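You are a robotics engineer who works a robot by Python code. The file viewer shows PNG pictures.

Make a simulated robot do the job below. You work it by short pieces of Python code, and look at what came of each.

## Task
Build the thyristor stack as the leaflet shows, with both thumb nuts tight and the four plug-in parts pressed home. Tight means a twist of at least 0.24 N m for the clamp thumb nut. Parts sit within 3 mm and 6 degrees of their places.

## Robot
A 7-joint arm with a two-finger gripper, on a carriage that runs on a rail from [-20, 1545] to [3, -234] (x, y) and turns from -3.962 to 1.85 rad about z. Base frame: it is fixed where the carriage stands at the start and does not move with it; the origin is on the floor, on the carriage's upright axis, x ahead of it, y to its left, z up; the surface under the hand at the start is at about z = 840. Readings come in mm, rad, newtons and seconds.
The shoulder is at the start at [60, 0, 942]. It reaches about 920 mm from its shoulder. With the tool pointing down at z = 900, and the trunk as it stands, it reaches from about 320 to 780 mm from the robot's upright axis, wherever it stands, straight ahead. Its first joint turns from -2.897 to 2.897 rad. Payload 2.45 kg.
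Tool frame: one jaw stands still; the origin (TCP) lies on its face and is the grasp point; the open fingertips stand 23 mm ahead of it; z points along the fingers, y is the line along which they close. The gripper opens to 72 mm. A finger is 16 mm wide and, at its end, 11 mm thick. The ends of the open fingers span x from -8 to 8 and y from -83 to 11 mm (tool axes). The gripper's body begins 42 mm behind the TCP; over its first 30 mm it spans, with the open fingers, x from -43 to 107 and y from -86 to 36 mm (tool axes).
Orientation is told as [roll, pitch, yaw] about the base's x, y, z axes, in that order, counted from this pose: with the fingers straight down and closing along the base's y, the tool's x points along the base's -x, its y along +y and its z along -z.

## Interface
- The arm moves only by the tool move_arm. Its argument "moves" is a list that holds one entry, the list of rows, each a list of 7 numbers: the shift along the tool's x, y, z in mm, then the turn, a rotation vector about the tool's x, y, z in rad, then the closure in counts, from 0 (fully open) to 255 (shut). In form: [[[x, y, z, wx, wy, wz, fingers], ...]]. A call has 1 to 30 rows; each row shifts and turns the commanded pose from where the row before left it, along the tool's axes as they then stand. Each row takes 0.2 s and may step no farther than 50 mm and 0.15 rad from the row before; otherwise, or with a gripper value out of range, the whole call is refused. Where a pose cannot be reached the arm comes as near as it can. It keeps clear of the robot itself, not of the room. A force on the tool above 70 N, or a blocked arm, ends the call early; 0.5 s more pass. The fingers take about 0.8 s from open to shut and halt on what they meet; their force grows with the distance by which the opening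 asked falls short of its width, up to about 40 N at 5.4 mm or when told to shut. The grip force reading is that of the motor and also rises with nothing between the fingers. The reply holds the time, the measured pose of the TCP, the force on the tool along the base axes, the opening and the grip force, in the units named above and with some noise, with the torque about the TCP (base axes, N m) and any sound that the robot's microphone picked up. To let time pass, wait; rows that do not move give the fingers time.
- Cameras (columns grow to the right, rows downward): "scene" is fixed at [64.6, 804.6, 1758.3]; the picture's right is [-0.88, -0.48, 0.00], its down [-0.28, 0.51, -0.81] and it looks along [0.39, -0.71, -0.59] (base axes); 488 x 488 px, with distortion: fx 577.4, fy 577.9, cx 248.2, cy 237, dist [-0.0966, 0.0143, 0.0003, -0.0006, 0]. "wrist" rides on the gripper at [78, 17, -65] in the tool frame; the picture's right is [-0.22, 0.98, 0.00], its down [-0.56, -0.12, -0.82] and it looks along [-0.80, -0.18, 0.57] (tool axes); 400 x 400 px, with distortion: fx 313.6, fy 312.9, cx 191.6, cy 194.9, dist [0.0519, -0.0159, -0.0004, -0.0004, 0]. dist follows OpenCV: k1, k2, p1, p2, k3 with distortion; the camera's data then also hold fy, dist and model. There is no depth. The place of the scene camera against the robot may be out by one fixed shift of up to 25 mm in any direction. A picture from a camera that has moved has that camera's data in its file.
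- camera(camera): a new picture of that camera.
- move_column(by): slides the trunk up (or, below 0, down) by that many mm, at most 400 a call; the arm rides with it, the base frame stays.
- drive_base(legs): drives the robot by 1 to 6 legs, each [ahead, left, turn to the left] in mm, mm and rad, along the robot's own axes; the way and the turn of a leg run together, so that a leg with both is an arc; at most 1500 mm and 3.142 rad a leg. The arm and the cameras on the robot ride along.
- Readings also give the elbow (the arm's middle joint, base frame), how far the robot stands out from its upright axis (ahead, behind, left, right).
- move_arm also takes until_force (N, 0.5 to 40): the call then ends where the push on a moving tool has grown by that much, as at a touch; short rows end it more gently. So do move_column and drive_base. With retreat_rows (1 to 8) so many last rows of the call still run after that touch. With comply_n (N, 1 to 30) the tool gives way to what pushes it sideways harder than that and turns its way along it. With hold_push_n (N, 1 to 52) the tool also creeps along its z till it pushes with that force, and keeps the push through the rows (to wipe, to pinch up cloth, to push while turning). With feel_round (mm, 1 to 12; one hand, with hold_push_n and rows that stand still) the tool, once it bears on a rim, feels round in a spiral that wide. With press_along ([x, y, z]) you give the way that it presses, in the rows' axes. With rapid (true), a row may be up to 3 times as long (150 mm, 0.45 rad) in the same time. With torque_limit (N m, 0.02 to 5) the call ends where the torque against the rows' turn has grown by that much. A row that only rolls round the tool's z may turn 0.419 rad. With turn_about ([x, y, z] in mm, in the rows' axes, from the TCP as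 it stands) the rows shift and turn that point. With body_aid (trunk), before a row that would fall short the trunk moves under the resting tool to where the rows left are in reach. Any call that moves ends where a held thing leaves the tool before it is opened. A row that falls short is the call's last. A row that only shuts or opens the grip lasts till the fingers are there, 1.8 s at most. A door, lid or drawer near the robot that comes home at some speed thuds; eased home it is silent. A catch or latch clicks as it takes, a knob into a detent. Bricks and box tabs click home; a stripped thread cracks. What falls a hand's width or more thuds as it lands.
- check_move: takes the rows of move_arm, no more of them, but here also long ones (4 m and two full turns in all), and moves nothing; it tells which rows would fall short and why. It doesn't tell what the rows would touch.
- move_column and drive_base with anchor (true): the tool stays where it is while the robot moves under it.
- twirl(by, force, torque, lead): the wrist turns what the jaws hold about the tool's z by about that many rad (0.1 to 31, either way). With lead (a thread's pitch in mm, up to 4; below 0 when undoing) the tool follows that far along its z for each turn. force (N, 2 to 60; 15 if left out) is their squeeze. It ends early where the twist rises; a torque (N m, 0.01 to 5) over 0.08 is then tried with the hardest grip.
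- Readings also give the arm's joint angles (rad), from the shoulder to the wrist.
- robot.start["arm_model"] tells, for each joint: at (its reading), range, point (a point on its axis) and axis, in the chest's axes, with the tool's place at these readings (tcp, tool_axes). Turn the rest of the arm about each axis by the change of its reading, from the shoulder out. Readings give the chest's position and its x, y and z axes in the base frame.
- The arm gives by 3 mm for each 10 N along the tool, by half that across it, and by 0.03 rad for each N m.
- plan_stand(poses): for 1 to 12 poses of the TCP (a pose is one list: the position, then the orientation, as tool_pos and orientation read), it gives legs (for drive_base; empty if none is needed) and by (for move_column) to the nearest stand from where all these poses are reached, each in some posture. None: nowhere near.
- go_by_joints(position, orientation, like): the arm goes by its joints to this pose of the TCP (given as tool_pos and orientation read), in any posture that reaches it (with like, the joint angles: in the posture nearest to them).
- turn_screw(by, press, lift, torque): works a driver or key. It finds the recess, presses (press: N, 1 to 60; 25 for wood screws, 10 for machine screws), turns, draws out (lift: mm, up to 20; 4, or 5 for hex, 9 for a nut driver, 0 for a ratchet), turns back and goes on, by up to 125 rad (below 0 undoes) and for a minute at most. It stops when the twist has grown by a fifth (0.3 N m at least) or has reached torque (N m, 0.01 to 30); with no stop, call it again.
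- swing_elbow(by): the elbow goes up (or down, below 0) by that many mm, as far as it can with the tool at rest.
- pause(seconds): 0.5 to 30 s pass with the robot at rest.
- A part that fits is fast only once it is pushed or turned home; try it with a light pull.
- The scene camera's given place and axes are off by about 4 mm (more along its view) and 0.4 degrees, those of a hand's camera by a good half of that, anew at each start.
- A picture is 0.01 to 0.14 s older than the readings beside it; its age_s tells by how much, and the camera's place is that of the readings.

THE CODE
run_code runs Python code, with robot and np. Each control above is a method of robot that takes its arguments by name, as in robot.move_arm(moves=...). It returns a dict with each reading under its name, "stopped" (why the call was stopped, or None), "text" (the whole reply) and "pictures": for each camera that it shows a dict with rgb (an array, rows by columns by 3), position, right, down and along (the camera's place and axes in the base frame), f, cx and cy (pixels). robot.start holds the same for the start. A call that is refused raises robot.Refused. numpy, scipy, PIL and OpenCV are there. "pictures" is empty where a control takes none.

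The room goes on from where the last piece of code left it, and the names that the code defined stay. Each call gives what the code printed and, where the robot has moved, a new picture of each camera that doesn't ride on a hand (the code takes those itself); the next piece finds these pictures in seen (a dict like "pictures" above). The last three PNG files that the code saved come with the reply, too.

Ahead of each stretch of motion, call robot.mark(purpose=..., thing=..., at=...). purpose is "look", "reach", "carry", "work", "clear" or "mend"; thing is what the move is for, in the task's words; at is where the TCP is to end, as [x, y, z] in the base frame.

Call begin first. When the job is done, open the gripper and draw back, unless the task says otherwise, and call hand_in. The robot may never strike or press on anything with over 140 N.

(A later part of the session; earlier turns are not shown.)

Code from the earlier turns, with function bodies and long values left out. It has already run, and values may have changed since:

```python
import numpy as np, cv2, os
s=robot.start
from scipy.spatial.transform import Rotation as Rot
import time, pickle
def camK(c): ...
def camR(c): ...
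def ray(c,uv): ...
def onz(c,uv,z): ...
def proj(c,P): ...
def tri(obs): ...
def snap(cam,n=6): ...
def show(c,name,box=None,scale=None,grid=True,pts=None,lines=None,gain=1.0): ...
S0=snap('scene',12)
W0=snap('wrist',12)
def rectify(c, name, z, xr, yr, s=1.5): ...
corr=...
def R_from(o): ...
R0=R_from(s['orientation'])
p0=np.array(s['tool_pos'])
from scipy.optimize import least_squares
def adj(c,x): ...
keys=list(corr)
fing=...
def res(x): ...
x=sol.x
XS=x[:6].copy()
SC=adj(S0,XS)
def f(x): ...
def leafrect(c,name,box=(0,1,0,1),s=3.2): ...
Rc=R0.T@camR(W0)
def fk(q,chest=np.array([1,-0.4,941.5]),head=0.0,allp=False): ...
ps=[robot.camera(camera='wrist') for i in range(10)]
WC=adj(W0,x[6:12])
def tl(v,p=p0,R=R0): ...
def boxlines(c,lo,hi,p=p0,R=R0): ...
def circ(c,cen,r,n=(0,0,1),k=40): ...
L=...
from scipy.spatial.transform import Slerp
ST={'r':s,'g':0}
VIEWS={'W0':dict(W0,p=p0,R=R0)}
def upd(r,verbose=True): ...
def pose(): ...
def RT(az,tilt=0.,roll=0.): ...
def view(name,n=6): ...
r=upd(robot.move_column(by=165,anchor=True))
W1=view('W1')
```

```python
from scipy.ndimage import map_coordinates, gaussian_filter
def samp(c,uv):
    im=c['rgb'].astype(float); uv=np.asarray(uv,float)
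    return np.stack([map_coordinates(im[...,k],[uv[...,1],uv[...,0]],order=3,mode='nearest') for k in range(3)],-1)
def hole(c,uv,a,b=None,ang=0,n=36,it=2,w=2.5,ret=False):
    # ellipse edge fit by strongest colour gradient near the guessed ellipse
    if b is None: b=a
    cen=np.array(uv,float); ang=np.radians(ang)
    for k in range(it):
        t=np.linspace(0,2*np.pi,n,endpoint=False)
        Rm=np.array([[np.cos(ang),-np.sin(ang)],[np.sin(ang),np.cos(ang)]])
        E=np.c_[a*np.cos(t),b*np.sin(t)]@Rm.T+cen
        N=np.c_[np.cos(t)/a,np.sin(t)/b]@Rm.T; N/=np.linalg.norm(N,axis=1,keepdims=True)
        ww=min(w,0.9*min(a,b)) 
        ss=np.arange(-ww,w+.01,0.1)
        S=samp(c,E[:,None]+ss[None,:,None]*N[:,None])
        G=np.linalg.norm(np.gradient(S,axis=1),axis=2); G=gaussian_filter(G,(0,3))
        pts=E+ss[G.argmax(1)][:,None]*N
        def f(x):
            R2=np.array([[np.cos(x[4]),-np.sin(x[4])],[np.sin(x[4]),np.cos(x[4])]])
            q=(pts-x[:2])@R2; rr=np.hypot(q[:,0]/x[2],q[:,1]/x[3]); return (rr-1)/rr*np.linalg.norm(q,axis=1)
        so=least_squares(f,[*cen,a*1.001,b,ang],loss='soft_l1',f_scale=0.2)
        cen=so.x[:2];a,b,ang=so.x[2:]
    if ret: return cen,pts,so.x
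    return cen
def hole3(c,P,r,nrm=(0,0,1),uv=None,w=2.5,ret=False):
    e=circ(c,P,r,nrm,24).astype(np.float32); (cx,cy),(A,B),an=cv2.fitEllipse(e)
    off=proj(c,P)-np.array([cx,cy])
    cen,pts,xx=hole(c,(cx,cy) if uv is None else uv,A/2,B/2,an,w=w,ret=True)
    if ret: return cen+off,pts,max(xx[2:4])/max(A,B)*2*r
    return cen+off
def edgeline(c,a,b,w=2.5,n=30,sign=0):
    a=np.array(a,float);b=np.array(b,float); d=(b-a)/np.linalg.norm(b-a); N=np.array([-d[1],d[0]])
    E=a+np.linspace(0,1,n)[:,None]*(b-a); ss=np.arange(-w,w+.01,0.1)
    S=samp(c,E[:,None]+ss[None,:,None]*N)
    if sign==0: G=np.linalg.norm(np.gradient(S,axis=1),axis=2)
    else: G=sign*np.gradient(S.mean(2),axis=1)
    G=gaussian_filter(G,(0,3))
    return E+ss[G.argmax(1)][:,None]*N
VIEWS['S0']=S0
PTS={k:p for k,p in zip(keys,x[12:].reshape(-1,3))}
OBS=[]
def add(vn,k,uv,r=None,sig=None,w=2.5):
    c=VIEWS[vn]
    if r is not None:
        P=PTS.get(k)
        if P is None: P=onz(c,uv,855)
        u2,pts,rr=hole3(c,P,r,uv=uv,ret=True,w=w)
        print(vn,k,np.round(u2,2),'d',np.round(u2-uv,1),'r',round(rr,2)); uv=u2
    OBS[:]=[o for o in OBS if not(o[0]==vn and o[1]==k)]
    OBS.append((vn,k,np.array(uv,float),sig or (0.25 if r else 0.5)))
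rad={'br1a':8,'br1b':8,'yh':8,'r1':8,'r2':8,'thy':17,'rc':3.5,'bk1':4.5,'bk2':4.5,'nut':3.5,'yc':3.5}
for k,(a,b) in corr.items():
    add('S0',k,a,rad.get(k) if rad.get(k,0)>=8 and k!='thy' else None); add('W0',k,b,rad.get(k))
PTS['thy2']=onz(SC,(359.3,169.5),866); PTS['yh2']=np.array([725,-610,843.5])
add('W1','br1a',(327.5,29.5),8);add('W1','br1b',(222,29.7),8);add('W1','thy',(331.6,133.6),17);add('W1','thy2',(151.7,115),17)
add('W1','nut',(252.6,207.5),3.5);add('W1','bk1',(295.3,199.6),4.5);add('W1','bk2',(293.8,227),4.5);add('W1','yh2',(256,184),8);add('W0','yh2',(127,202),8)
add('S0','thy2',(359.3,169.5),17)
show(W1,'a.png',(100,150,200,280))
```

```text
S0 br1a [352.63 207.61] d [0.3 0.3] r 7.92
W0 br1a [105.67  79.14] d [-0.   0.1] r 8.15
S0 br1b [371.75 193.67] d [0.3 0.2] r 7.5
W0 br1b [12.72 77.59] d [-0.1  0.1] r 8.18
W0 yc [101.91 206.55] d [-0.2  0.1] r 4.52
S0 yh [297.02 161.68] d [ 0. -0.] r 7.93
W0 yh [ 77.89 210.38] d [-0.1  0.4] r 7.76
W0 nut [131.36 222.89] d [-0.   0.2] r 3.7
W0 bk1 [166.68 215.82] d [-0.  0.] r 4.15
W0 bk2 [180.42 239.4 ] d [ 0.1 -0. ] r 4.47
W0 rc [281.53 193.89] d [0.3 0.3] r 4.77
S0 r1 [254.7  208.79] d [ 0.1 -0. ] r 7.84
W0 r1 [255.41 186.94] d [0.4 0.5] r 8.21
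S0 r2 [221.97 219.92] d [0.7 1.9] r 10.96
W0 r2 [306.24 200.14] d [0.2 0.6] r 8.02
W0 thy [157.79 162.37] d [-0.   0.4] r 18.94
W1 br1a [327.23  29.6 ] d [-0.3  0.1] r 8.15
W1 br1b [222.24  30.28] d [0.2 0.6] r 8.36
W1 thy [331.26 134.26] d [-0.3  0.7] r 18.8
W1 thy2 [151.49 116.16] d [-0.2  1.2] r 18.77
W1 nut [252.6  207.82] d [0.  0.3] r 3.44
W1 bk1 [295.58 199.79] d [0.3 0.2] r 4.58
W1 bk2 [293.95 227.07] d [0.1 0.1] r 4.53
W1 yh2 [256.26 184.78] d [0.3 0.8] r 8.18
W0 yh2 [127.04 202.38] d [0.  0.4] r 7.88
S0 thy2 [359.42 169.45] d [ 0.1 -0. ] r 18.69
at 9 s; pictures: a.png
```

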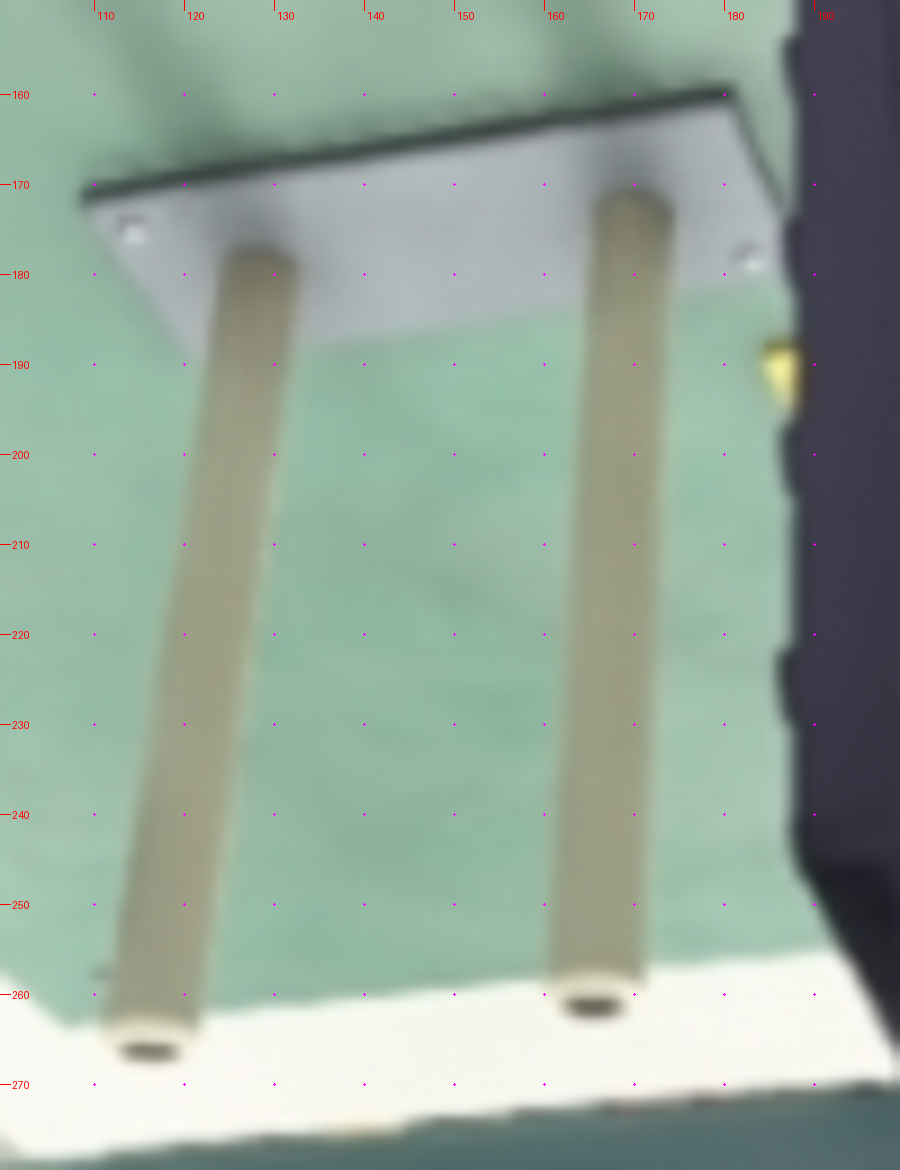

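```python
add('S0','r2',(221.3,218))
add('W1','s1t',(165.4,260.8));add('W1','s2t',(116,265.9));add('W0','s1t',(10.8,276.8));add('S0','s1t',(324.2,119.7));add('S0','s2t',(332.5,111.7))
add('W1','s1b',(170,172.9),sig=.7);add('W1','s2b',(128.5,178.9),sig=.7);add('W0','s1b',(39.6,192.8),sig=.7);add('S0','s1b',(320.8,162),sig=.7);add('S0','s2b',(329.1,153.1),sig=.7)
add('W1','scr',(183,178.3));add('W0','scr',(54,197.2))
CAL={'s':XS.copy(),'w':np.zeros(6),'v':{}}
def adjw(c,xw,xv=None):
    c=dict(c); R=camR(c); p=np.array(c['position'],float)
    p=p+R@xw[:3]; R=R@Rot.from_rotvec(xw[3:6]).as_matrix()
    if xv is not None:
        p=p+xv[:3]; R=Rot.from_rotvec(xv[3:]).as_matrix()@R
    c['position']=p; c['right'],c['down'],c['along']=R.T
    return c
def cal(c):
    if isinstance(c,str): c=VIEWS[c]
    return adj(c,CAL['s']) if c['rgb'].shape[0]==488 else adjw(c,CAL['w'])
PAIRS=[('br1a','br1b'),('bk1','bk2'),('yh','yh2')]
VERT=[('rodb1','rodt1',.3),('s1b','s1t',.8),('s2b','s2t',.8)]
SAMEZ=[('rodb1','rodb2'),('s1b','s2b'),('s1t','s2t'),('thy','thy2'),('so1','so2')]
def bundle(verbose=True,sp=0.4,sr=0.001):
    cnt={}
    for o in OBS: cnt[o[1]]=cnt.get(o[1],0)+1
    ks=[k for k in cnt if cnt[k]>=2]; ob=[o for o in OBS if o[1] in ks]
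    vs=sorted({o[0] for o in ob}); wv=[v for v in vs if VIEWS[v]['rgb'].shape[0]==400]
    for k in ks:
        PTS[k]=tri([(cal(o[0]),o[2]) for o in ob if o[1]==k])[0]
    byv={v:([ks.index(o[1]) for o in ob if o[0]==v],np.array([o[2] for o in ob if o[0]==v]),np.array([o[3] for o in ob if o[0]==v])) for v in vs}
    n0=12+6*len(wv)
    def cams(x): return {v:(adjw(VIEWS[v],x[6:12],x[12+6*wv.index(v):18+6*wv.index(v)]) if v in wv else adj(VIEWS[v],x[:6])) for v in vs}
    def res(x):
        P=x[n0:].reshape(-1,3); C=cams(x); r=[]
        for v in vs:
            i,uv,sg=byv[v]; r.append(((proj(C[v],P[i]).reshape(-1,2)-uv)/sg[:,None]).ravel())
        cs=adj(S0,x[:6])
        for p,uv in fing: r.append((proj(cs,p)-uv)/1.0)
        r+=[x[:3]/15,x[3:6]/0.006,x[6:9]/2,x[9:12]/0.005,(x[12:n0].reshape(-1,6)/np.array([sp]*3+[sr]*3)).ravel()]
        d=dict(zip(ks,P)); e=[]
        for a,b in PAIRS:
            if a in d and b in d: e+=[(np.linalg.norm(d[a]-d[b])-100)/.2,(d[a][2]-d[b][2])/.2]
        for a,b,sg in VERT:
            if a in d and b in d: e+=list((d[a][:2]-d[b][:2])/sg)
        for a,b in SAMEZ:
            if a in d and b in d: e+=[(d[a][2]-d[b][2])/.2]
        return np.concatenate(r+[np.array(e)])
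    x0=np.r_[CAL['s'],CAL['w'],np.zeros(6*len(wv)),np.concatenate([PTS[k] for k in ks])]
    so=least_squares(res,x0,loss='soft_l1',f_scale=2,x_scale='jac'); x=so.x
    cov=np.linalg.inv(so.jac.T@so.jac); sd=np.sqrt(np.diag(cov))
    CAL['s']=x[:6];CAL['w']=x[6:12]
    for k,p in zip(ks,x[n0:].reshape(-1,3)): PTS[k]=p
    print('cost',round(so.cost,1),'n',len(so.fun),'scene',x[:3],x[3:6]*1e3,'\nwrist',x[6:9],x[9:12]*1e3,'sd',sd[6:9],sd[9:12]*1e3)
    C=cams(x)
    for i,v in enumerate(wv):
        CAL['v'][v]=x[12+6*i:18+6*i]
        if verbose: print(' ',v,x[12+6*i:15+6*i].round(2),(x[15+6*i:18+6*i]*1e3).round(2))
    for o in ob:
        e=proj(C[o[0]],PTS[o[1]])-o[2]
        if np.abs(e).max()>3*o[3]: print('  outlier',o[0],o[1],e.round(1))
    if verbose:
        for j,k in enumerate(ks):
            if verbose is True or k in verbose: print(' ',k,PTS[k].round(1),sd[n0+3*j:n0+3*j+3].round(1))
bundle()
```

```text
cost 9.4 n 159 scene [  0.773  -9.963 -13.786] [ 5.231  2.646 11.269] 
wrist [-0.757  0.892 -1.166] [-5.838  2.761 -0.685] sd [1.824 1.397 1.669] [3.203 2.571 2.254]
  W0 [ 0.23 -0.16  0.1 ] [-0.13 -0.63 -0.02]
  W1 [-0.26  0.13 -0.05] [0.13 0.4  0.12]
  br1a [ 473.8 -530.9  852.5] [1.5 2.1 1.7]
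  br1b [ 451.5 -628.5  852.6] [1.6 2.1 1.7]
  yc [ 729.7 -660.5  842.2] [3.1 2.9 2.9]
  yh [ 730.9 -709.2  843.3] [2.  2.4 2.3]
  nut [ 777.6 -620.1  855.5] [2.3 2.5 2.5]
  bk1 [ 768.4 -546.4  854.9] [2.2 2.4 2.5]
  bk2 [ 868.5 -545.2  854.9] [2.2 2.6 2.5]
  rc [ 734.4 -338.6  859.4] [2.5 2.3 2.4]
  r1 [ 705.1 -379.7  859.7] [2.1 2.3 2.2]
  r2 [ 763.5 -297.5  858.9] [2.5 2.4 2.5]
  gd [ 613.1 -306.9  881.6] [2.1 2.2 2.2]
  rodb1 [ 505.5 -357.6  858.3] [1.7 2.  2.1]
  rodb2 [ 503.9 -257.7  858.3] [1.8 2.2 2.1]
  rodt1 [ 505.6 -357.5 1043.1] [1.7 2.  1.7]
  thy [ 606.5 -512.2  865.1] [1.7 2.2 2. ]
  so1 [ 419.3 -406.1  874.9] [1.6 2.  2. ]
  so2 [ 418.8 -380.4  874.9] [1.6 2.  2. ]
  thy2 [ 527.  -724.9  865.1] [1.7 2.2 2. ]
  yh2 [ 725.3 -609.3  843.2] [2.  2.4 2.3]
  s1t [ 662.1 -741.7  992.6] [2.1 2.4 2.1]
  s2t [ 662.9 -811.8  992.6] [2.4 2.5 2.1]
  s1b [ 662.1 -741.7  844.3] [2.2 2.5 2.6]
  s2b [ 662.7 -811.8  844.3] [2.4 2.6 2.6]
  scr [ 677.4 -723.9  846.3] [2.9 2.7 2.8]
at 9 s; pictures: none, as the robot has not moved
```

```python
from scipy.interpolate import PchipInterpolator
HE=np.array([78.0,17.5,-65.0])
def cnt(op): return int(np.clip(round(255*(1-op/72.)),0,255))
ST['cmd']=None
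def mkrows(wps,start,step=36,rstep=0.11,g0=None,ease=True,nmin=1):
    p,R=start; Ps=[p]+[np.array(w[0],float) for w in wps]; Rs=[R]+[w[1] for w in wps]
    Gs=[ST['g'] if g0 is None else g0]
    for w in wps: Gs.append(w[2] if len(w)>2 and w[2] is not None else Gs[-1])
    seg=[max(np.linalg.norm(Ps[i+1]-Ps[i])/step,Rot.from_matrix(Rs[i].T@Rs[i+1]).magnitude()/rstep,1e-3) for i in range(len(wps))]
    T=np.r_[0,np.cumsum(seg)]
    fp=PchipInterpolator(T,np.array(Ps)) if len(wps)>1 else (lambda t:Ps[0]+(Ps[1]-Ps[0])*t/T[-1])
    fr=Slerp(T,Rot.from_matrix(np.array(Rs)))
    n=max(nmin,int(np.ceil(T[-1]+(1 if ease and T[-1]>1.5 else 0))))
    while True:
        w=np.ones(n)
        if ease and n>=3: w[0]=.5;w[-1]=.5
        ts=np.minimum(np.cumsum(w)/w.sum()*T[-1],T[-1])
        rows=[];poses=[];pp,RR=p,R
        for t in ts:
            q=np.array(fp(t));Q=fr(t).as_matrix()
            rows.append([*(RR.T@(q-pp)),*Rot.from_matrix(RR.T@Q).as_rotvec(),int(round(np.interp(t,T,Gs)))]); pp,RR=q,Q; poses.append((q,Q))
        A=np.array(rows)
        if np.linalg.norm(A[:,:3],axis=1).max()<49 and np.linalg.norm(A[:,3:6],axis=1).max()<.148: break
        n+=1
    return [[float(v) for v in r[:6]]+[int(r[6])] for r in rows],poses
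def campose():
    c=robot.camera(camera='wrist')['pictures']['wrist']; R=camR(c)@Rc.T
    return np.array(c['position'])-R@HE,R
def go(wps,step=36,rstep=0.11,check=True,start=None,hold=0,nmin=1,dry=False,**kw):
    if start is None: start=ST['cmd'] or campose()
    rows,poses=mkrows(wps,start,step,rstep,nmin=nmin)
    rows+=[[0.]*6+[rows[-1][6]]]*hold
    if check or dry:
        t=robot.check_move(moves=[rows[:30]])['text']
        if dry: print(len(rows),t); return
        if 'every row is in reach' not in t: print('CHECK:',t); raise RuntimeError('reach')
    for i in range(0,len(rows),30):
        r=robot.move_arm(moves=[rows[i:i+30]],**kw)
        if r['stopped']: break
    upd(r); ST['g']=rows[-1][6]
    special=any(k in kw for k in ['hold_push_n','comply_n'])
    ST['cmd']=None if (r['stopped'] or special) else poses[-1]
    p,R=campose(); ST['pR']=(p,R)
    print('   rows',len(rows),'cam-pose',p.round(1),'err',(p-poses[-1][0]).round(1),(Rot.from_matrix(R@poses[-1][1].T).as_rotvec()*1e3).round(1))
    return r
def grip(c,n=1,**kw):
    r=upd(robot.move_arm(moves=[[[0.]*6+[int(c)]]*n],**kw)); ST['g']=int(c)
    if r['stopped']: ST['cmd']=None
    return r
Rg=RT(-42,45)
G1=np.array([662.1,-741.7,880.])
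pg=G1-Rg@np.array([0,-7.3,15])
fw=np.array([np.cos(np.radians(-42)),np.sin(np.radians(-42)),0])
pre=pg-70*fw+Rg[:,1]*6+[0,0,25]
print(pg,pre)
go([(pg+[0,0,0],Rg,cnt(40))],dry=True)
go([(pg+[0,0,165],Rg,cnt(40))],dry=True)
robot.mark(purpose='reach',thing='insulating sleeve 1',at=list(pg))
go([((500,-650,1010),RT(-28,30),cnt(50)),(pre,Rg,cnt(40))])
W2=view('W2'); show(W2,'a.png',pts=proj(cal(W2),[PTS[k] for k in ['s1b','s2b','scr','yh']]))
```

```text
[ 659.102 -729.178  890.607] [ 611.097 -677.88   915.607]
12 every row is in reach
11 every row is in reach
t 12.7 pos [608.4, -676.1, 916.5] ori [-0.003, -0.787, -0.733] F [0.2, 0.0, -0.1] T [-0.02, -0.03, -0.02] open 40.0 gf 0.0 stop None
   q [0.11, 0.986, -0.026, 1.585, 0.363, -0.255, -0.136] elbow [348.8, -463.9, 1298.4]
   extra {"joints allow a turn about the tool's z of": [4.712, -5.934]}
   rows 12 cam-pose [ 610.3 -677.9  917.4] err [-0.8 -0.1  1.8] [-4.4  1.6 -1.8]
  he [ 75.5   17.36 -63.76] [-0.     0.001 -0.002]
at 13 s; pictures: scene, a.png
```

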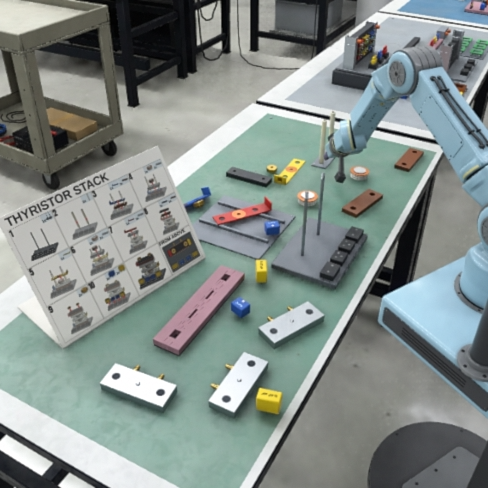

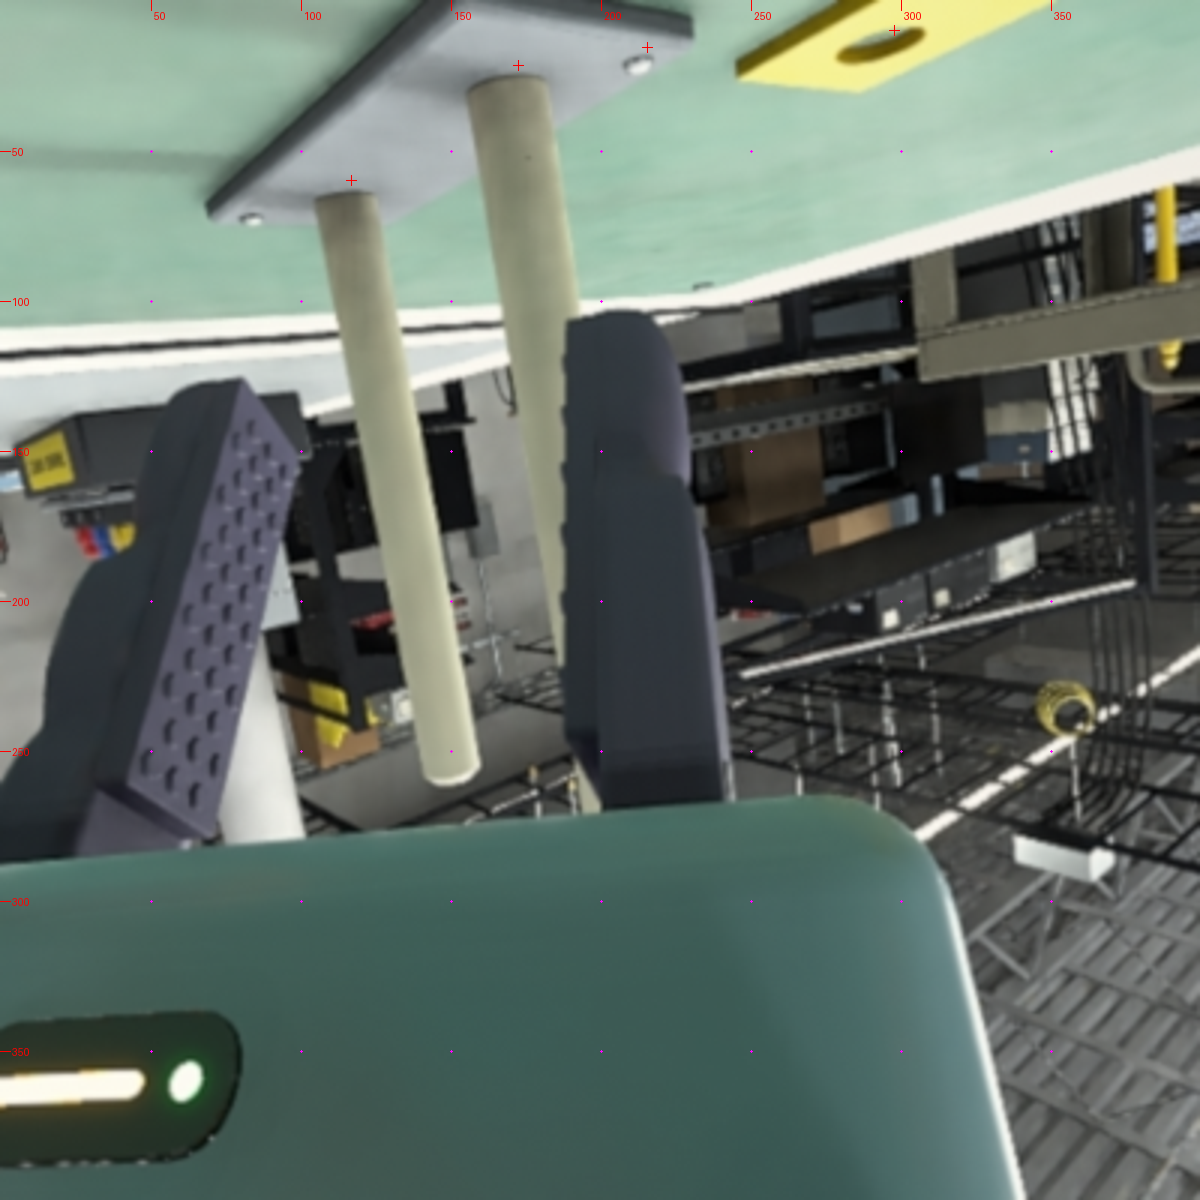

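```python
print(ST['r']['pictures'].keys())
for k,v in ST['r']['pictures'].items(): print(k,v['position'],v['along'])
print(W2['position'],W2['along'])
print(fk(ST['r']['joint angles'],np.array(ST['r']['chest position']),np.arctan2(ST['r']['chest axes'][0][1],ST['r']['chest axes'][0][0]))[0],ST['r']['chest position'],ST['r']['chest axes'])
show(W2,'a.png',(60,0,240,110))
show(W2,'b.png',(120,220,180,280),scale=10)
```

```text
dict_keys([])
[ 547.  -597.2  908. ] [ 0.601 -0.783  0.162]
[ 609.612 -677.547  915.66 ] [2.5, -230.2, 1103.8] [[0.8778, -0.4791, -0.0001], [0.4791, 0.8778, 0.0], [0.0001, 0.0, 1.0]]
at 13 s; pictures: a.png, b.png
```

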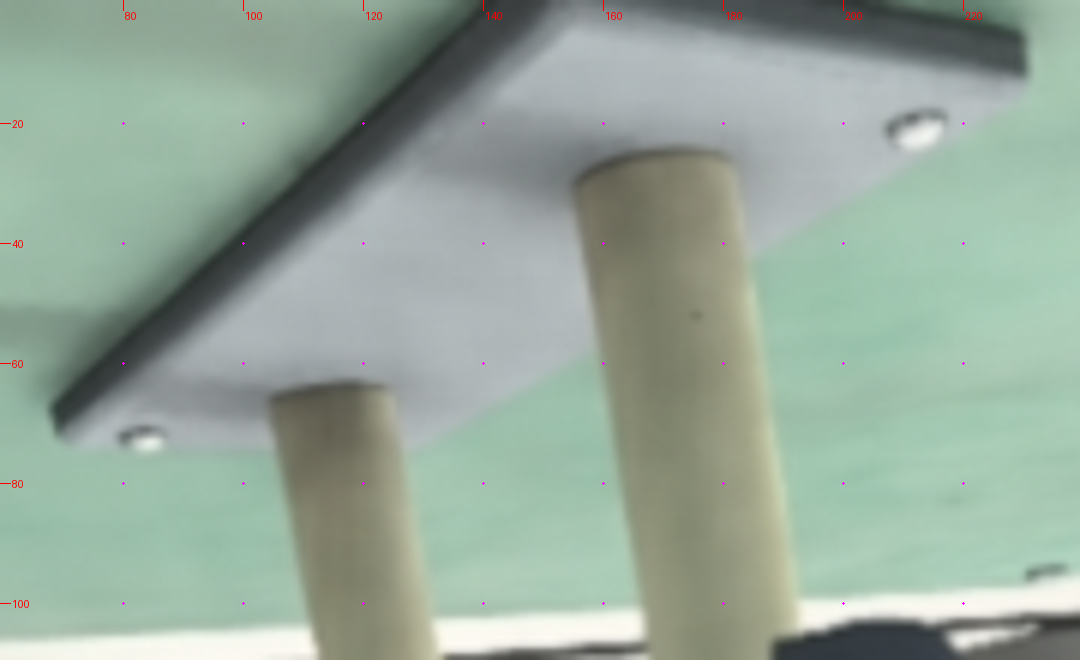

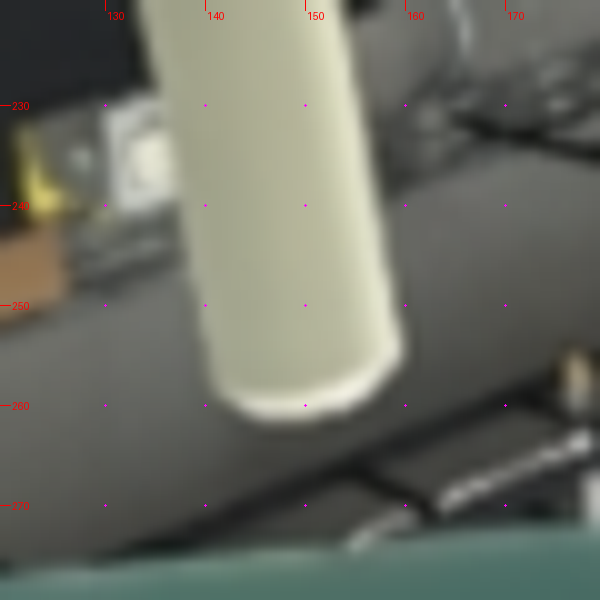

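```python
add('W2','s1b',(169,28.9));add('W2','s2b',(115,65.8));add('W2','s2t',(150.4,257.3));add('W2','scr',(212.2,21.2));add('W2','scr2',(83.3,72.5));add('W1','scr2',(114.3,175));add('W2','yh',(293.3,15),8)
bundle()
def toolcam(c):
    # true tool pose from a wrist picture's given pose
    R=camR(c)@Rc.T; return np.array(c['position'])-R@HE,R
p,R=toolcam(W2)
fp=[(8,0,23),(-8,0,23),(8,-40,23),(-8,-40,23),(8,0,-20),(8,-40,-20),(-8,-40,-20)]
show(W2,'a.png',(30,90,240,300),pts=proj(cal(W2),tl(fp,p,R)),gain=1.6)
```

```text
W2 yh [292.98  15.28] d [-0.3  0.3] r 8.08
cost 11.9 n 179 scene [  3.839  -9.047 -16.217] [3.386 2.424 8.014] 
wrist [-0.41   0.913 -3.511] [-6.095  0.845 -0.018] sd [1.591 1.31  1.215] [2.313 2.031 1.999]
  W0 [ 0.43 -0.22  0.12] [-0.19 -0.79 -0.25]
  W1 [-0.37  0.13  0.01] [-0.01  0.29  0.3 ]
  W2 [ 0.02  0.09 -0.1 ] [0.26 0.09 0.11]
  br1a [ 472.  -530.8  854.2] [1.1 1.8 1.4]
  br1b [ 449.5 -628.3  854.2] [1.  1.8 1.4]
  yc [ 726.9 -660.6  844.3] [2.7 2.6 2.3]
  yh [ 728.1 -709.6  845.1] [1.2 2.  1.4]
  nut [ 775.  -620.4  857.5] [1.7 2.1 1.7]
  bk1 [ 766.  -546.9  856.8] [1.6 2.1 1.6]
  bk2 [ 866.  -545.8  856.9] [1.6 2.2 1.6]
  rc [ 732.6 -339.2  861.1] [2.2 2.2 2. ]
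  r1 [ 703.2 -380.1  861.4] [1.8 2.1 1.8]
  r2 [ 761.8 -298.1  860.6] [2.3 2.3 2. ]
  gd [ 611.7 -307.1  883.1] [1.9 2.1 2. ]
  rodb1 [ 504.2 -357.5  859.6] [1.5 1.9 1.9]
  rodb2 [ 502.7 -257.7  859.6] [1.6 2.1 1.9]
  rodt1 [ 504.2 -357.4 1044.5] [1.5 1.9 1.5]
  thy [ 604.5 -512.4  866.8] [1.3 1.9 1.4]
  so1 [ 417.8 -405.9  876.1] [1.3 1.8 1.9]
  so2 [ 417.4 -380.1  876.1] [1.4 1.8 1.9]
  thy2 [ 524.8 -724.6  866.9] [1.1 1.8 1.5]
  yh2 [ 723.  -609.7  845.1] [1.4 2.  1.4]
  s1t [ 658.8 -741.1  994.8] [1.1 1.9 1.4]
  s2t [ 659.7 -811.3  994.8] [1.1 1.9 1.4]
  s1b [ 658.8 -741.   847.3] [1.1 1.9 1.4]
  s2b [ 659.8 -811.3  847.3] [1.1 1.9 1.4]
  scr [ 675.3 -724.1  847.9] [1.5 2.2 1.5]
  scr2 [ 642.6 -828.4  848.1] [1.2 2.1 1.5]
at 13 s; pictures: a.png
```

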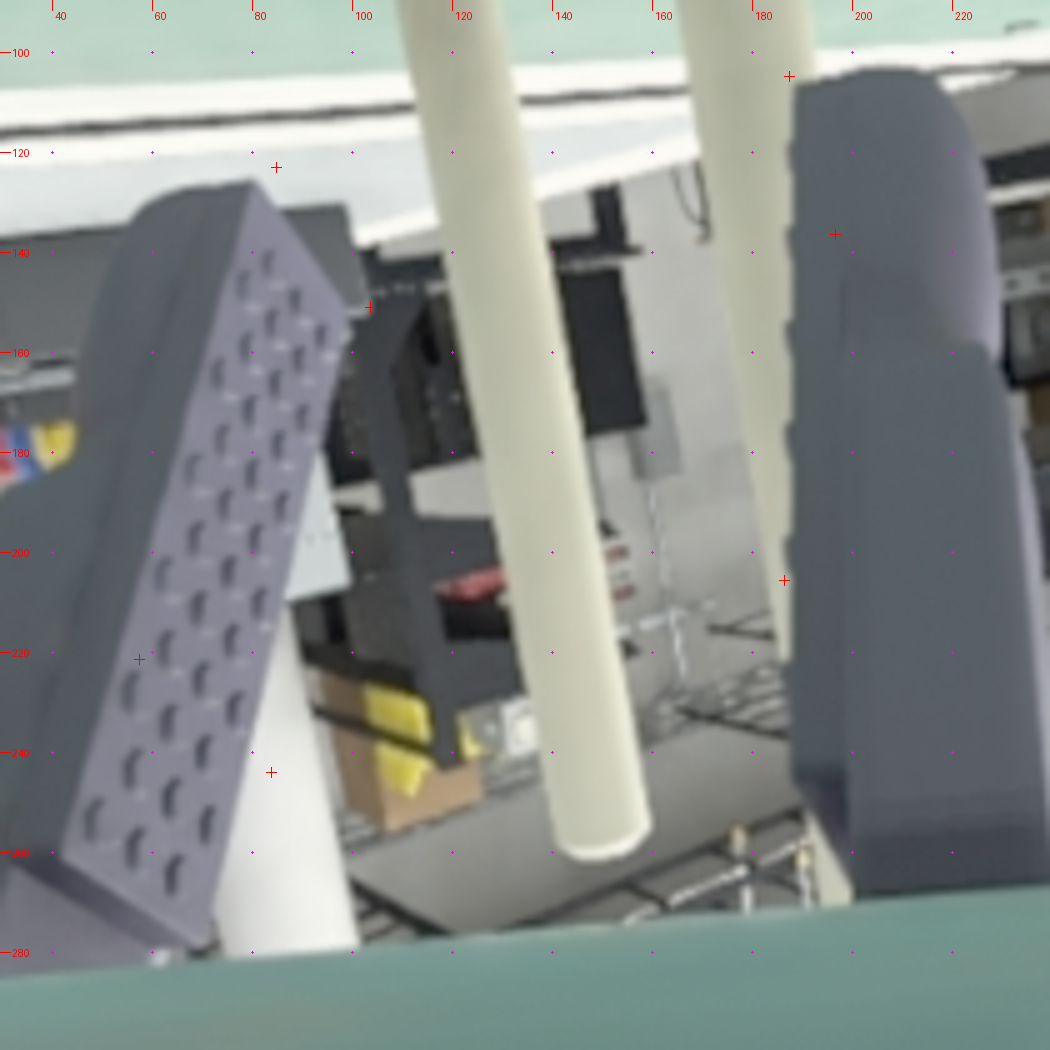

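```python
FOB=[((8,0,23),0,(188.6,106.6)),((8,0,23),40,(80.3,125.6)),((-8,0,23),40,(99.5,153.5)),((-8,0,23),71.9,(29.8,162.6)),((8,0,23),71.9,(5.5,138.3)),
     ((8,0,None),40,(42,261)),((-8,0,None),40,(71,279)),((8,0,None),0,(188,243))]
TC={'position':HE.copy(),'right':Rc[:,0],'down':Rc[:,1],'along':Rc[:,2],**{k:W0[k] for k in ['f','fy','cx','cy','dist']},'rgb':W0['rgb']}
def fres(xw,xf):
    # xf: dx,dy,dz of finger frame, half width, pad recess, zb
    c=adjw(TC,xw); r=[]
    for (a,b,z),op,uv in FOB:
        P=np.array([np.sign(a)*xf[3],(xf[4] if op==0 else -op-xf[4]),xf[5] if z is None else z])+xf[:3]
        r+=list((proj(c,P)-uv)/0.7)
    return np.r_[r,xf[:3]/0.5,(xf[3]-8)/.3,(xf[4]-.3)/.5,(xf[5]+30)/5]
CAL['f']=np.array([0,0,0,8,.3,-30.])
so=least_squares(lambda x:np.r_[fres(x[:6],x[6:]),x[:3]/2,x[3:6]/.005],np.r_[CAL['w'],CAL['f']]); print(so.x,so.x[3:6]*1e3,so.cost,so.fun.round(1))
import inspect
def bundle(verbose=True,sp=0.5,sr=0.001):
    cn={}
    for o in OBS: cn[o[1]]=cn.get(o[1],0)+1
    ks=[k for k in cn if cn[k]>=2]; ob=[o for o in OBS if o[1] in ks]
    vs=sorted({o[0] for o in ob}); wv=[v for v in vs if VIEWS[v]['rgb'].shape[0]==400]
    for k in ks:
        PTS[k]=tri([(cal(o[0]),o[2]) for o in ob if o[1]==k])[0]
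    byv={v:([ks.index(o[1]) for o in ob if o[0]==v],np.array([o[2] for o in ob if o[0]==v]),np.array([o[3] for o in ob if o[0]==v])) for v in vs}
    n0=12+6*len(wv)
    def cams(x): return {v:(adjw(VIEWS[v],x[6:12],x[12+6*wv.index(v):18+6*wv.index(v)]) if v in wv else adj(VIEWS[v],x[:6])) for v in vs}
    def res(x):
        P=x[n0:-6].reshape(-1,3); C=cams(x); r=[]
        for v in vs:
            i,uv,sg=byv[v]; r.append(((proj(C[v],P[i]).reshape(-1,2)-uv)/sg[:,None]).ravel())
        cs=adj(S0,x[:6])
        for p,uv in fing: r.append((proj(cs,p)-uv)/1.0)
        r+=[x[:3]/15,x[3:6]/0.006,x[6:9]/2,x[9:12]/0.005,(x[12:n0].reshape(-1,6)/np.array([sp]*3+[sr]*3)).ravel(),fres(x[6:12],x[-6:])]
        d=dict(zip(ks,P)); e=[]
        for a,b in PAIRS:
            if a in d and b in d: e+=[(np.linalg.norm(d[a]-d[b])-100)/.2,(d[a][2]-d[b][2])/.2]
        for a,b,sg in VERT:
            if a in d and b in d: e+=list((d[a][:2]-d[b][:2])/sg)
        for a,b in SAMEZ:
            if a in d and b in d: e+=[(d[a][2]-d[b][2])/.2]
        return np.concatenate(r+[np.array(e)])
    x0=np.r_[CAL['s'],CAL['w'],np.zeros(6*len(wv)),np.concatenate([PTS[k] for k in ks]),CAL['f']]
    so=least_squares(res,x0,loss='soft_l1',f_scale=2,x_scale='jac',max_nfev=25); x=so.x
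    cov=np.linalg.inv(so.jac.T@so.jac); sd=np.sqrt(np.diag(cov))
    CAL['s']=x[:6];CAL['w']=x[6:12];CAL['f']=x[-6:]
    for k,p in zip(ks,x[n0:-6].reshape(-1,3)): PTS[k]=p
    print('cost',round(so.cost,1),'n',len(so.fun),'scene',x[:3],x[3:6]*1e3,'\nwrist',x[6:9],x[9:12]*1e3,'sd',sd[6:9],sd[9:12]*1e3,'fing',x[-6:])
    C=cams(x)
    for i,v in enumerate(wv):
        CAL['v'][v]=x[12+6*i:18+6*i]
        if verbose: print(' ',v,x[12+6*i:15+6*i].round(2),(x[15+6*i:18+6*i]*1e3).round(2))
    for o in ob:
        e=proj(C[o[0]],PTS[o[1]])-o[2]
        if np.abs(e).max()>3*o[3]: print('  outlier',o[0],o[1],e.round(1))
    if verbose:
        for j,k in enumerate(ks):
            if verbose is True or k in verbose: print(' ',k,PTS[k].round(1),sd[n0+3*j:n0+3*j+3].round(1))
bundle(['s1b','s1t','s2b','s2t','yh','br1a','rodt1','rodb1','rodb2'])
def cyl(c,A,B,r,t0=0.05,t1=0.95,w=3,n=30,ret=False):
    # edges of a cylinder from A to B in picture c; returns rays of both edges
    A=np.array(A,float);B=np.array(B,float); a=A+(B-A)*t0;b=A+(B-A)*t1
    d=(B-A)/np.linalg.norm(B-A); N=np.cross(d,a-c['position']);N/=np.linalg.norm(N)
    out=[]
    for sg in (1,-1):
        out.append(edgeline(c,proj(c,a+sg*r*N),proj(c,b+sg*r*N),w=w,n=n))
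    offs=[]
    for e in out:
        rr=ray(c,e); m=np.cross(rr,d); m/=np.linalg.norm(m,axis=1,keepdims=True); m*=np.sign(m@N)[:,None]
        offs.append(((c['position']-A)*m).sum(1))
    mid=(offs[0]+offs[1])/2; ts=np.linspace(t0,t1,n)*np.linalg.norm(B-A)
    so=least_squares(lambda x:x[0]+x[1]*ts-mid,[np.median(mid),0],loss='soft_l1',f_scale=.1)
    print('   lateral dir',N.round(2),'offset at A',so.x[0].round(2),'at B',(so.x[0]+so.x[1]*np.linalg.norm(B-A)).round(2),'median',np.median(mid).round(2),'dia',np.median(offs[0]-offs[1]).round(2),'rms',np.median(np.abs(so.fun)).round(2))
    if ret: return N,np.median(mid),so.x,np.vstack(out)
cyl(cal(W2),PTS['s1b'],PTS['s1t'],7.3,0.03,0.25); cyl(cal(W2),PTS['s2b'],PTS['s2t'],7.3)
```

```text
[ -0.197   0.822  -1.598   0.001   0.002   0.003  -0.054   0.001   0.099   7.655   0.751 -30.861] [0.825 2.077 2.793] 7.406159472499066 [-0.2 -0.5  0.6 -0.1 -0.  -1.   0.6  1.5 -0.8  0.3 -0.2 -1.7  0.1 -0.3  0.1  1.8 -0.1  0.   0.2 -1.1  0.9 -0.2 -0.1  0.4 -0.8  0.2  0.4  0.6]
cost 19.3 n 201 scene [  4.06   -9.171 -15.657] [4.221 1.805 7.705] 
wrist [-0.042  0.164 -2.932] [-6.96   0.986  1.127] sd [0.531 0.59  0.866] [2.119 1.978 1.699] fing [  0.08   -0.153  -0.217   7.762   1.006 -31.073]
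  W0 [ 0.61 -0.37  0.28] [-0.37 -0.85 -0.24]
  W1 [-0.41  0.13  0.07] [-0.21  0.14  0.22]
  W2 [-0.09  0.21 -0.27] [0.33 0.17 0.06]
  br1a [ 472.5 -530.4  853.7] [0.9 0.9 0.8]
  yh [ 728.4 -709.3  844.8] [1.2 1.2 0.9]
  rodb1 [ 504.6 -357.3  859.4] [1.3 1.  1.5]
  rodb2 [ 503.3 -257.5  859.4] [1.5 1.3 1.5]
  rodt1 [ 504.7 -357.2 1044. ] [1.3 0.9 1. ]
  s1t [ 659.3 -741.   994.1] [1.  1.2 0.8]
  s2t [ 660.2 -811.2  994.1] [0.9 1.2 0.8]
  s1b [ 659.3 -740.8  846.8] [0.9 1.2 0.9]
  s2b [ 660.4 -811.2  846.8] [0.9 1.3 0.9]
   lateral dir [0.79 0.62 0.  ] offset at A -0.66 at B -0.81 median -0.7 dia 13.99 rms 0.07
   lateral dir [0.88 0.47 0.  ] offset at A -0.49 at B -0.03 median -0.23 dia 15.2 rms 0.1
at 13 s; pictures: none, as the robot has not moved
```

```python
G1=np.array([658.8,-741.3,883.])
pg=G1-Rg@np.array([0,-8.5,15])
go([(pg-30*fw+Rg[:,1]*3+[0,0,6],Rg,cnt(32)),(pg,Rg,cnt(28))],start=campose(),step=25)
W3=view('W3'); show(W3,'a.png',(60,0,300,300),pts=proj(cal(W3),[PTS[k] for k in ['s1b','s2b','scr','scr2']]))
cyl(cal(W3),PTS['s1b'],PTS['s1t'],7.0,0.02,0.15)
```

```text
t 14.2 pos [657.1, -727.7, 891.4] ori [0.01, -0.783, -0.741] F [0.2, 0.2, 0.2] T [0.0, -0.02, -0.04] open 27.5 gf 0.0 stop None
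   q [0.108, 1.157, -0.079, 1.241, 0.326, -0.044, -0.183] elbow [370.5, -481.1, 1229.6]
   extra {"joints allow a turn about the tool's z of": [4.538, -6.109]}
   rows 4 cam-pose [ 656.2 -727.6  893. ] err [-0.4  0.3 -0.6] [ 6.2 -3.3 -0.5]
  he [ 77.48  16.95 -66.65] [-0.001  0.001 -0.   ]
   lateral dir [0.82 0.58 0.  ] offset at A -0.79 at B -0.44 median -0.77 dia 14.56 rms 0.08
at 14 s; pictures: scene, a.png
```

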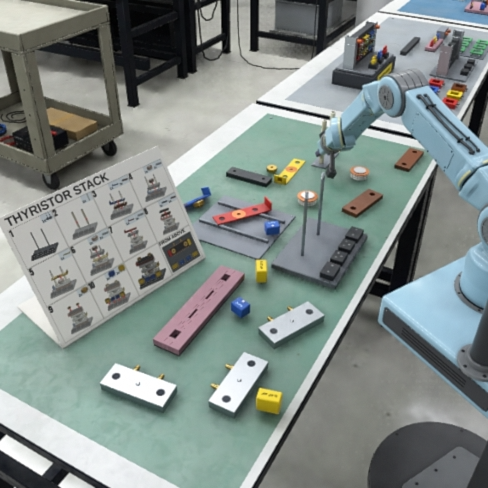

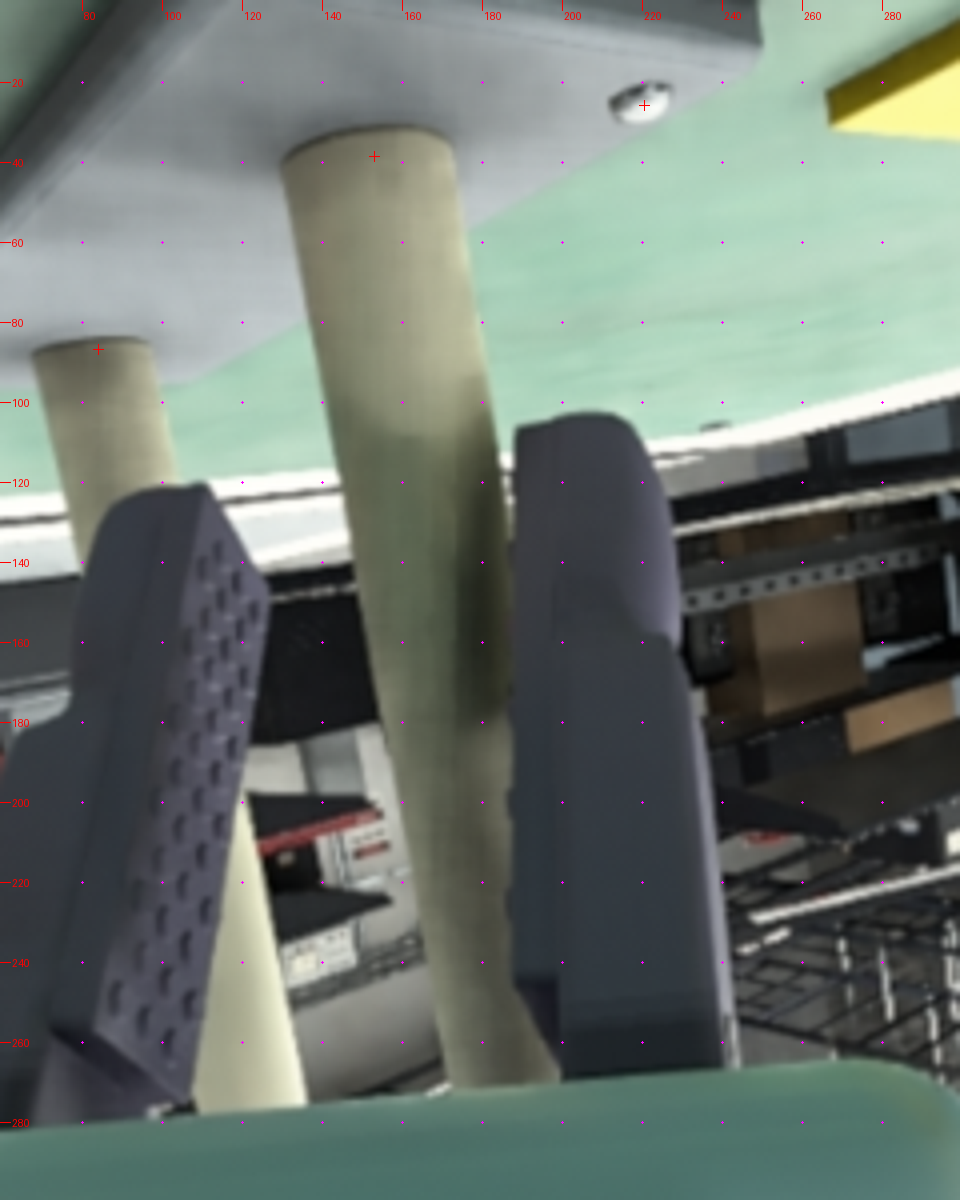

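```python
add('W3','s1b',(151.4,37.9),sig=.7);add('W3','s2b',(82.5,86.3),sig=.7);add('W3','scr',(219.8,25.2),sig=.7)
p,R=campose()
go([(p-R[:,1]*1.2,R,cnt(16))],start=(p,R))
grip(cnt(9.5))
W4=view('W4')
p,R=campose(); print(p, R.T@(G1-p))
robot.mark(purpose='carry',thing='insulating sleeve 1',at=list(p+[0,0,160]))
go([(p+[0,0,60],R)],start=(p,R),step=20)
W5=view('W5'); show(W5,'a.png',(60,0,300,300))
```

```text
t 14.7 pos [656.8, -728.7, 892.0] ori [0.01, -0.783, -0.741] F [0.3, 0.0, -0.4] T [0.01, 0.04, 0.0] open 15.7 gf 0.0 stop None
   q [0.113, 1.159, -0.075, 1.237, 0.325, -0.04, -0.185] elbow [367.7, -483.2, 1233.6]
   extra {"joints allow a turn about the tool's z of": [4.538, -6.109]}
   rows 1 cam-pose [ 656.4 -729.9  893.2] err [ 1.  -1.5  0.2] [-0.5  0.7  0.2]
t 15.5 pos [656.7, -728.8, 892.0] ori [0.008, -0.785, -0.739] F [0.4, -0.1, 0.8] T [-0.02, -0.05, -0.03] open 13.7 gf 30.5 stop None
   q [0.113, 1.159, -0.075, 1.237, 0.323, -0.04, -0.185] elbow [367.7, -483.2, 1233.6]
   extra {'mean force': [0.17, -0.26, -0.03], "joints allow a turn about the tool's z of": [4.538, -6.109]}
  he [ 76.63  16.24 -65.56] [ 0.001 -0.    -0.   ]
[ 656.284 -730.136  893.211] [ 0.563 -6.667 13.8  ]
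t 16.8 pos [656.3, -727.8, 951.8] ori [0.008, -0.785, -0.739] F [0.2, -0.1, -1.2] T [-0.02, 0.02, 0.02] open 13.7 gf 29.8 stop None
   q [0.089, 1.051, -0.115, 1.272, 0.305, 0.051, -0.194] elbow [363.2, -468.9, 1274.1]
   extra {"joints allow a turn about the tool's z of": [4.189, -4.363]}
   rows 4 cam-pose [ 655.6 -727.6  954.1] err [-0.7  2.6  0.8] [ 0.1  0.8 -0.4]
  he [ 76.77  17.23 -67.25] [ 0.002 -0.001 -0.001]
at 17 s; pictures: scene, a.png
```

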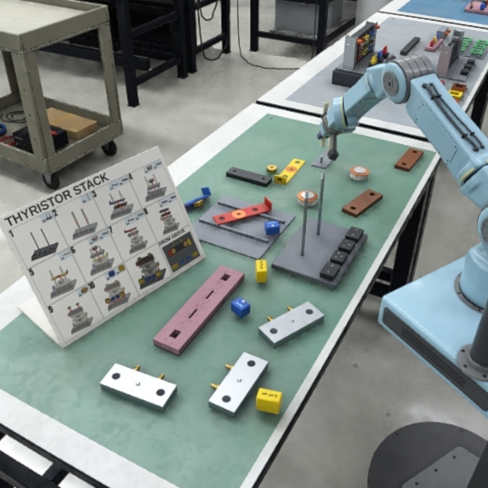

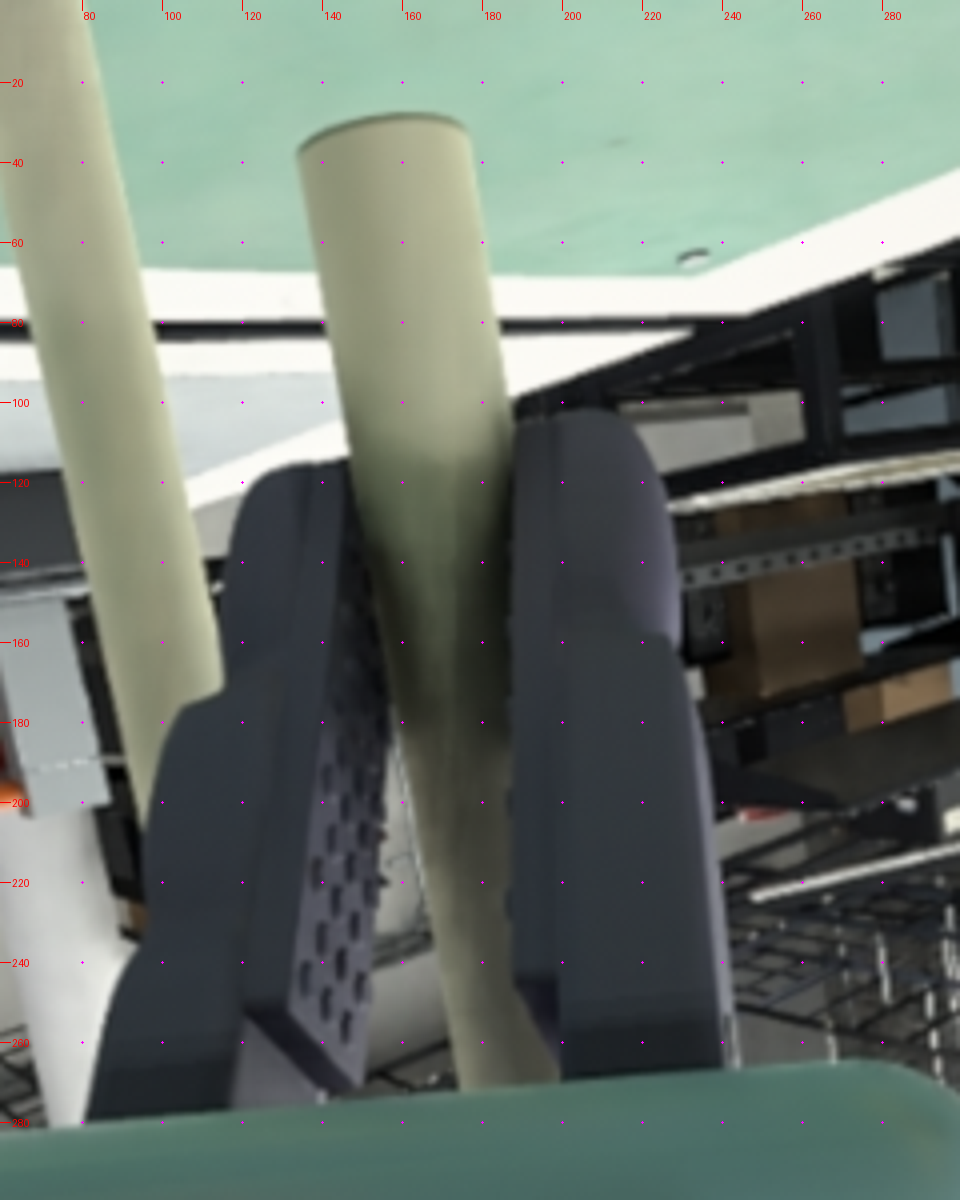

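```python
def shift(c1,c2,uv,h=12):
    a=cv2.cvtColor(c1['rgb'],cv2.COLOR_RGB2GRAY).astype(np.float32);b=cv2.cvtColor(c2['rgb'],cv2.COLOR_RGB2GRAY).astype(np.float32)
    u,v=int(uv[0]),int(uv[1]); T=a[v-h:v+h+1,u-h:u+h+1]
    M=np.array([[1,0,u-h],[0,1,v-h]],np.float32)
    cc,M=cv2.findTransformECC(T,b,M,cv2.MOTION_TRANSLATION,(3,100,1e-5),None,3)
    return M[:,2]-[u-h,v-h]
def viaTool(c):
    c=dict(c); c['position']=c['p']+c['R']@HE; c['right'],c['down'],c['along']=(c['R']@Rc).T; return c
for k in ['scr']:
    print('image',shift(W3,W4,(220,25)), 'cam',proj(cal(W4),PTS[k])-proj(cal(W3),PTS[k]),'tool',proj(cal(viaTool(W4)),PTS[k])-proj(cal(viaTool(W3)),PTS[k]))
far=W3['position']+ray(W3,(300,150))[0]*5000
print('far image',shift(W3,W4,(300,150),25),'cam',proj(W4,far)-proj(W3,far),'tool',proj(viaTool(W4),far)-proj(viaTool(W3),far))
for n in ['W0','W1','W2','W3','W4','W5']:
    c=VIEWS[n]; print(n,(toolcam(c)[0]-c['p']).round(1),(Rot.from_matrix(toolcam(c)[1]@c['R'].T).as_rotvec()*1e3).round(1))
for i in range(3):
    r=robot.camera(camera='wrist'); print(r['pictures']['wrist']['position'],r['pictures']['wrist']['age_s']); time.sleep(0.3)
```

```text
image [ 4.985 -2.941] cam [ 5.245 -3.814] tool [ 3.044 -3.243]
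far image [ 0.103 -0.009] cam [0.062 0.08 ] tool [-0.229 -0.582]
W0 [-0.7  2.1 -0.6] [-0.  0. -0.]
W1 [ 1.3  0.1 -0. ] [ 0.  -0.1  1.5]
W2 [ 1.9 -1.8  0.9] [-1.7  1.4  0.3]
W3 [-0.9  0.1  1.6] [-0.6 -0.4  0.3]
W4 [-0.4 -1.3  1.2] [ 1.  1. -0.]
W5 [-0.7  0.2  2.3] [ 1.1  1.8 -0.4]
[ 592.2 -646.8  945.2] 0.032
[ 592.2 -646.8  945.2] 0.032
[ 592.2 -646.8  945.2] 0.032
at 17 s; pictures: none, as the robot has not moved
```

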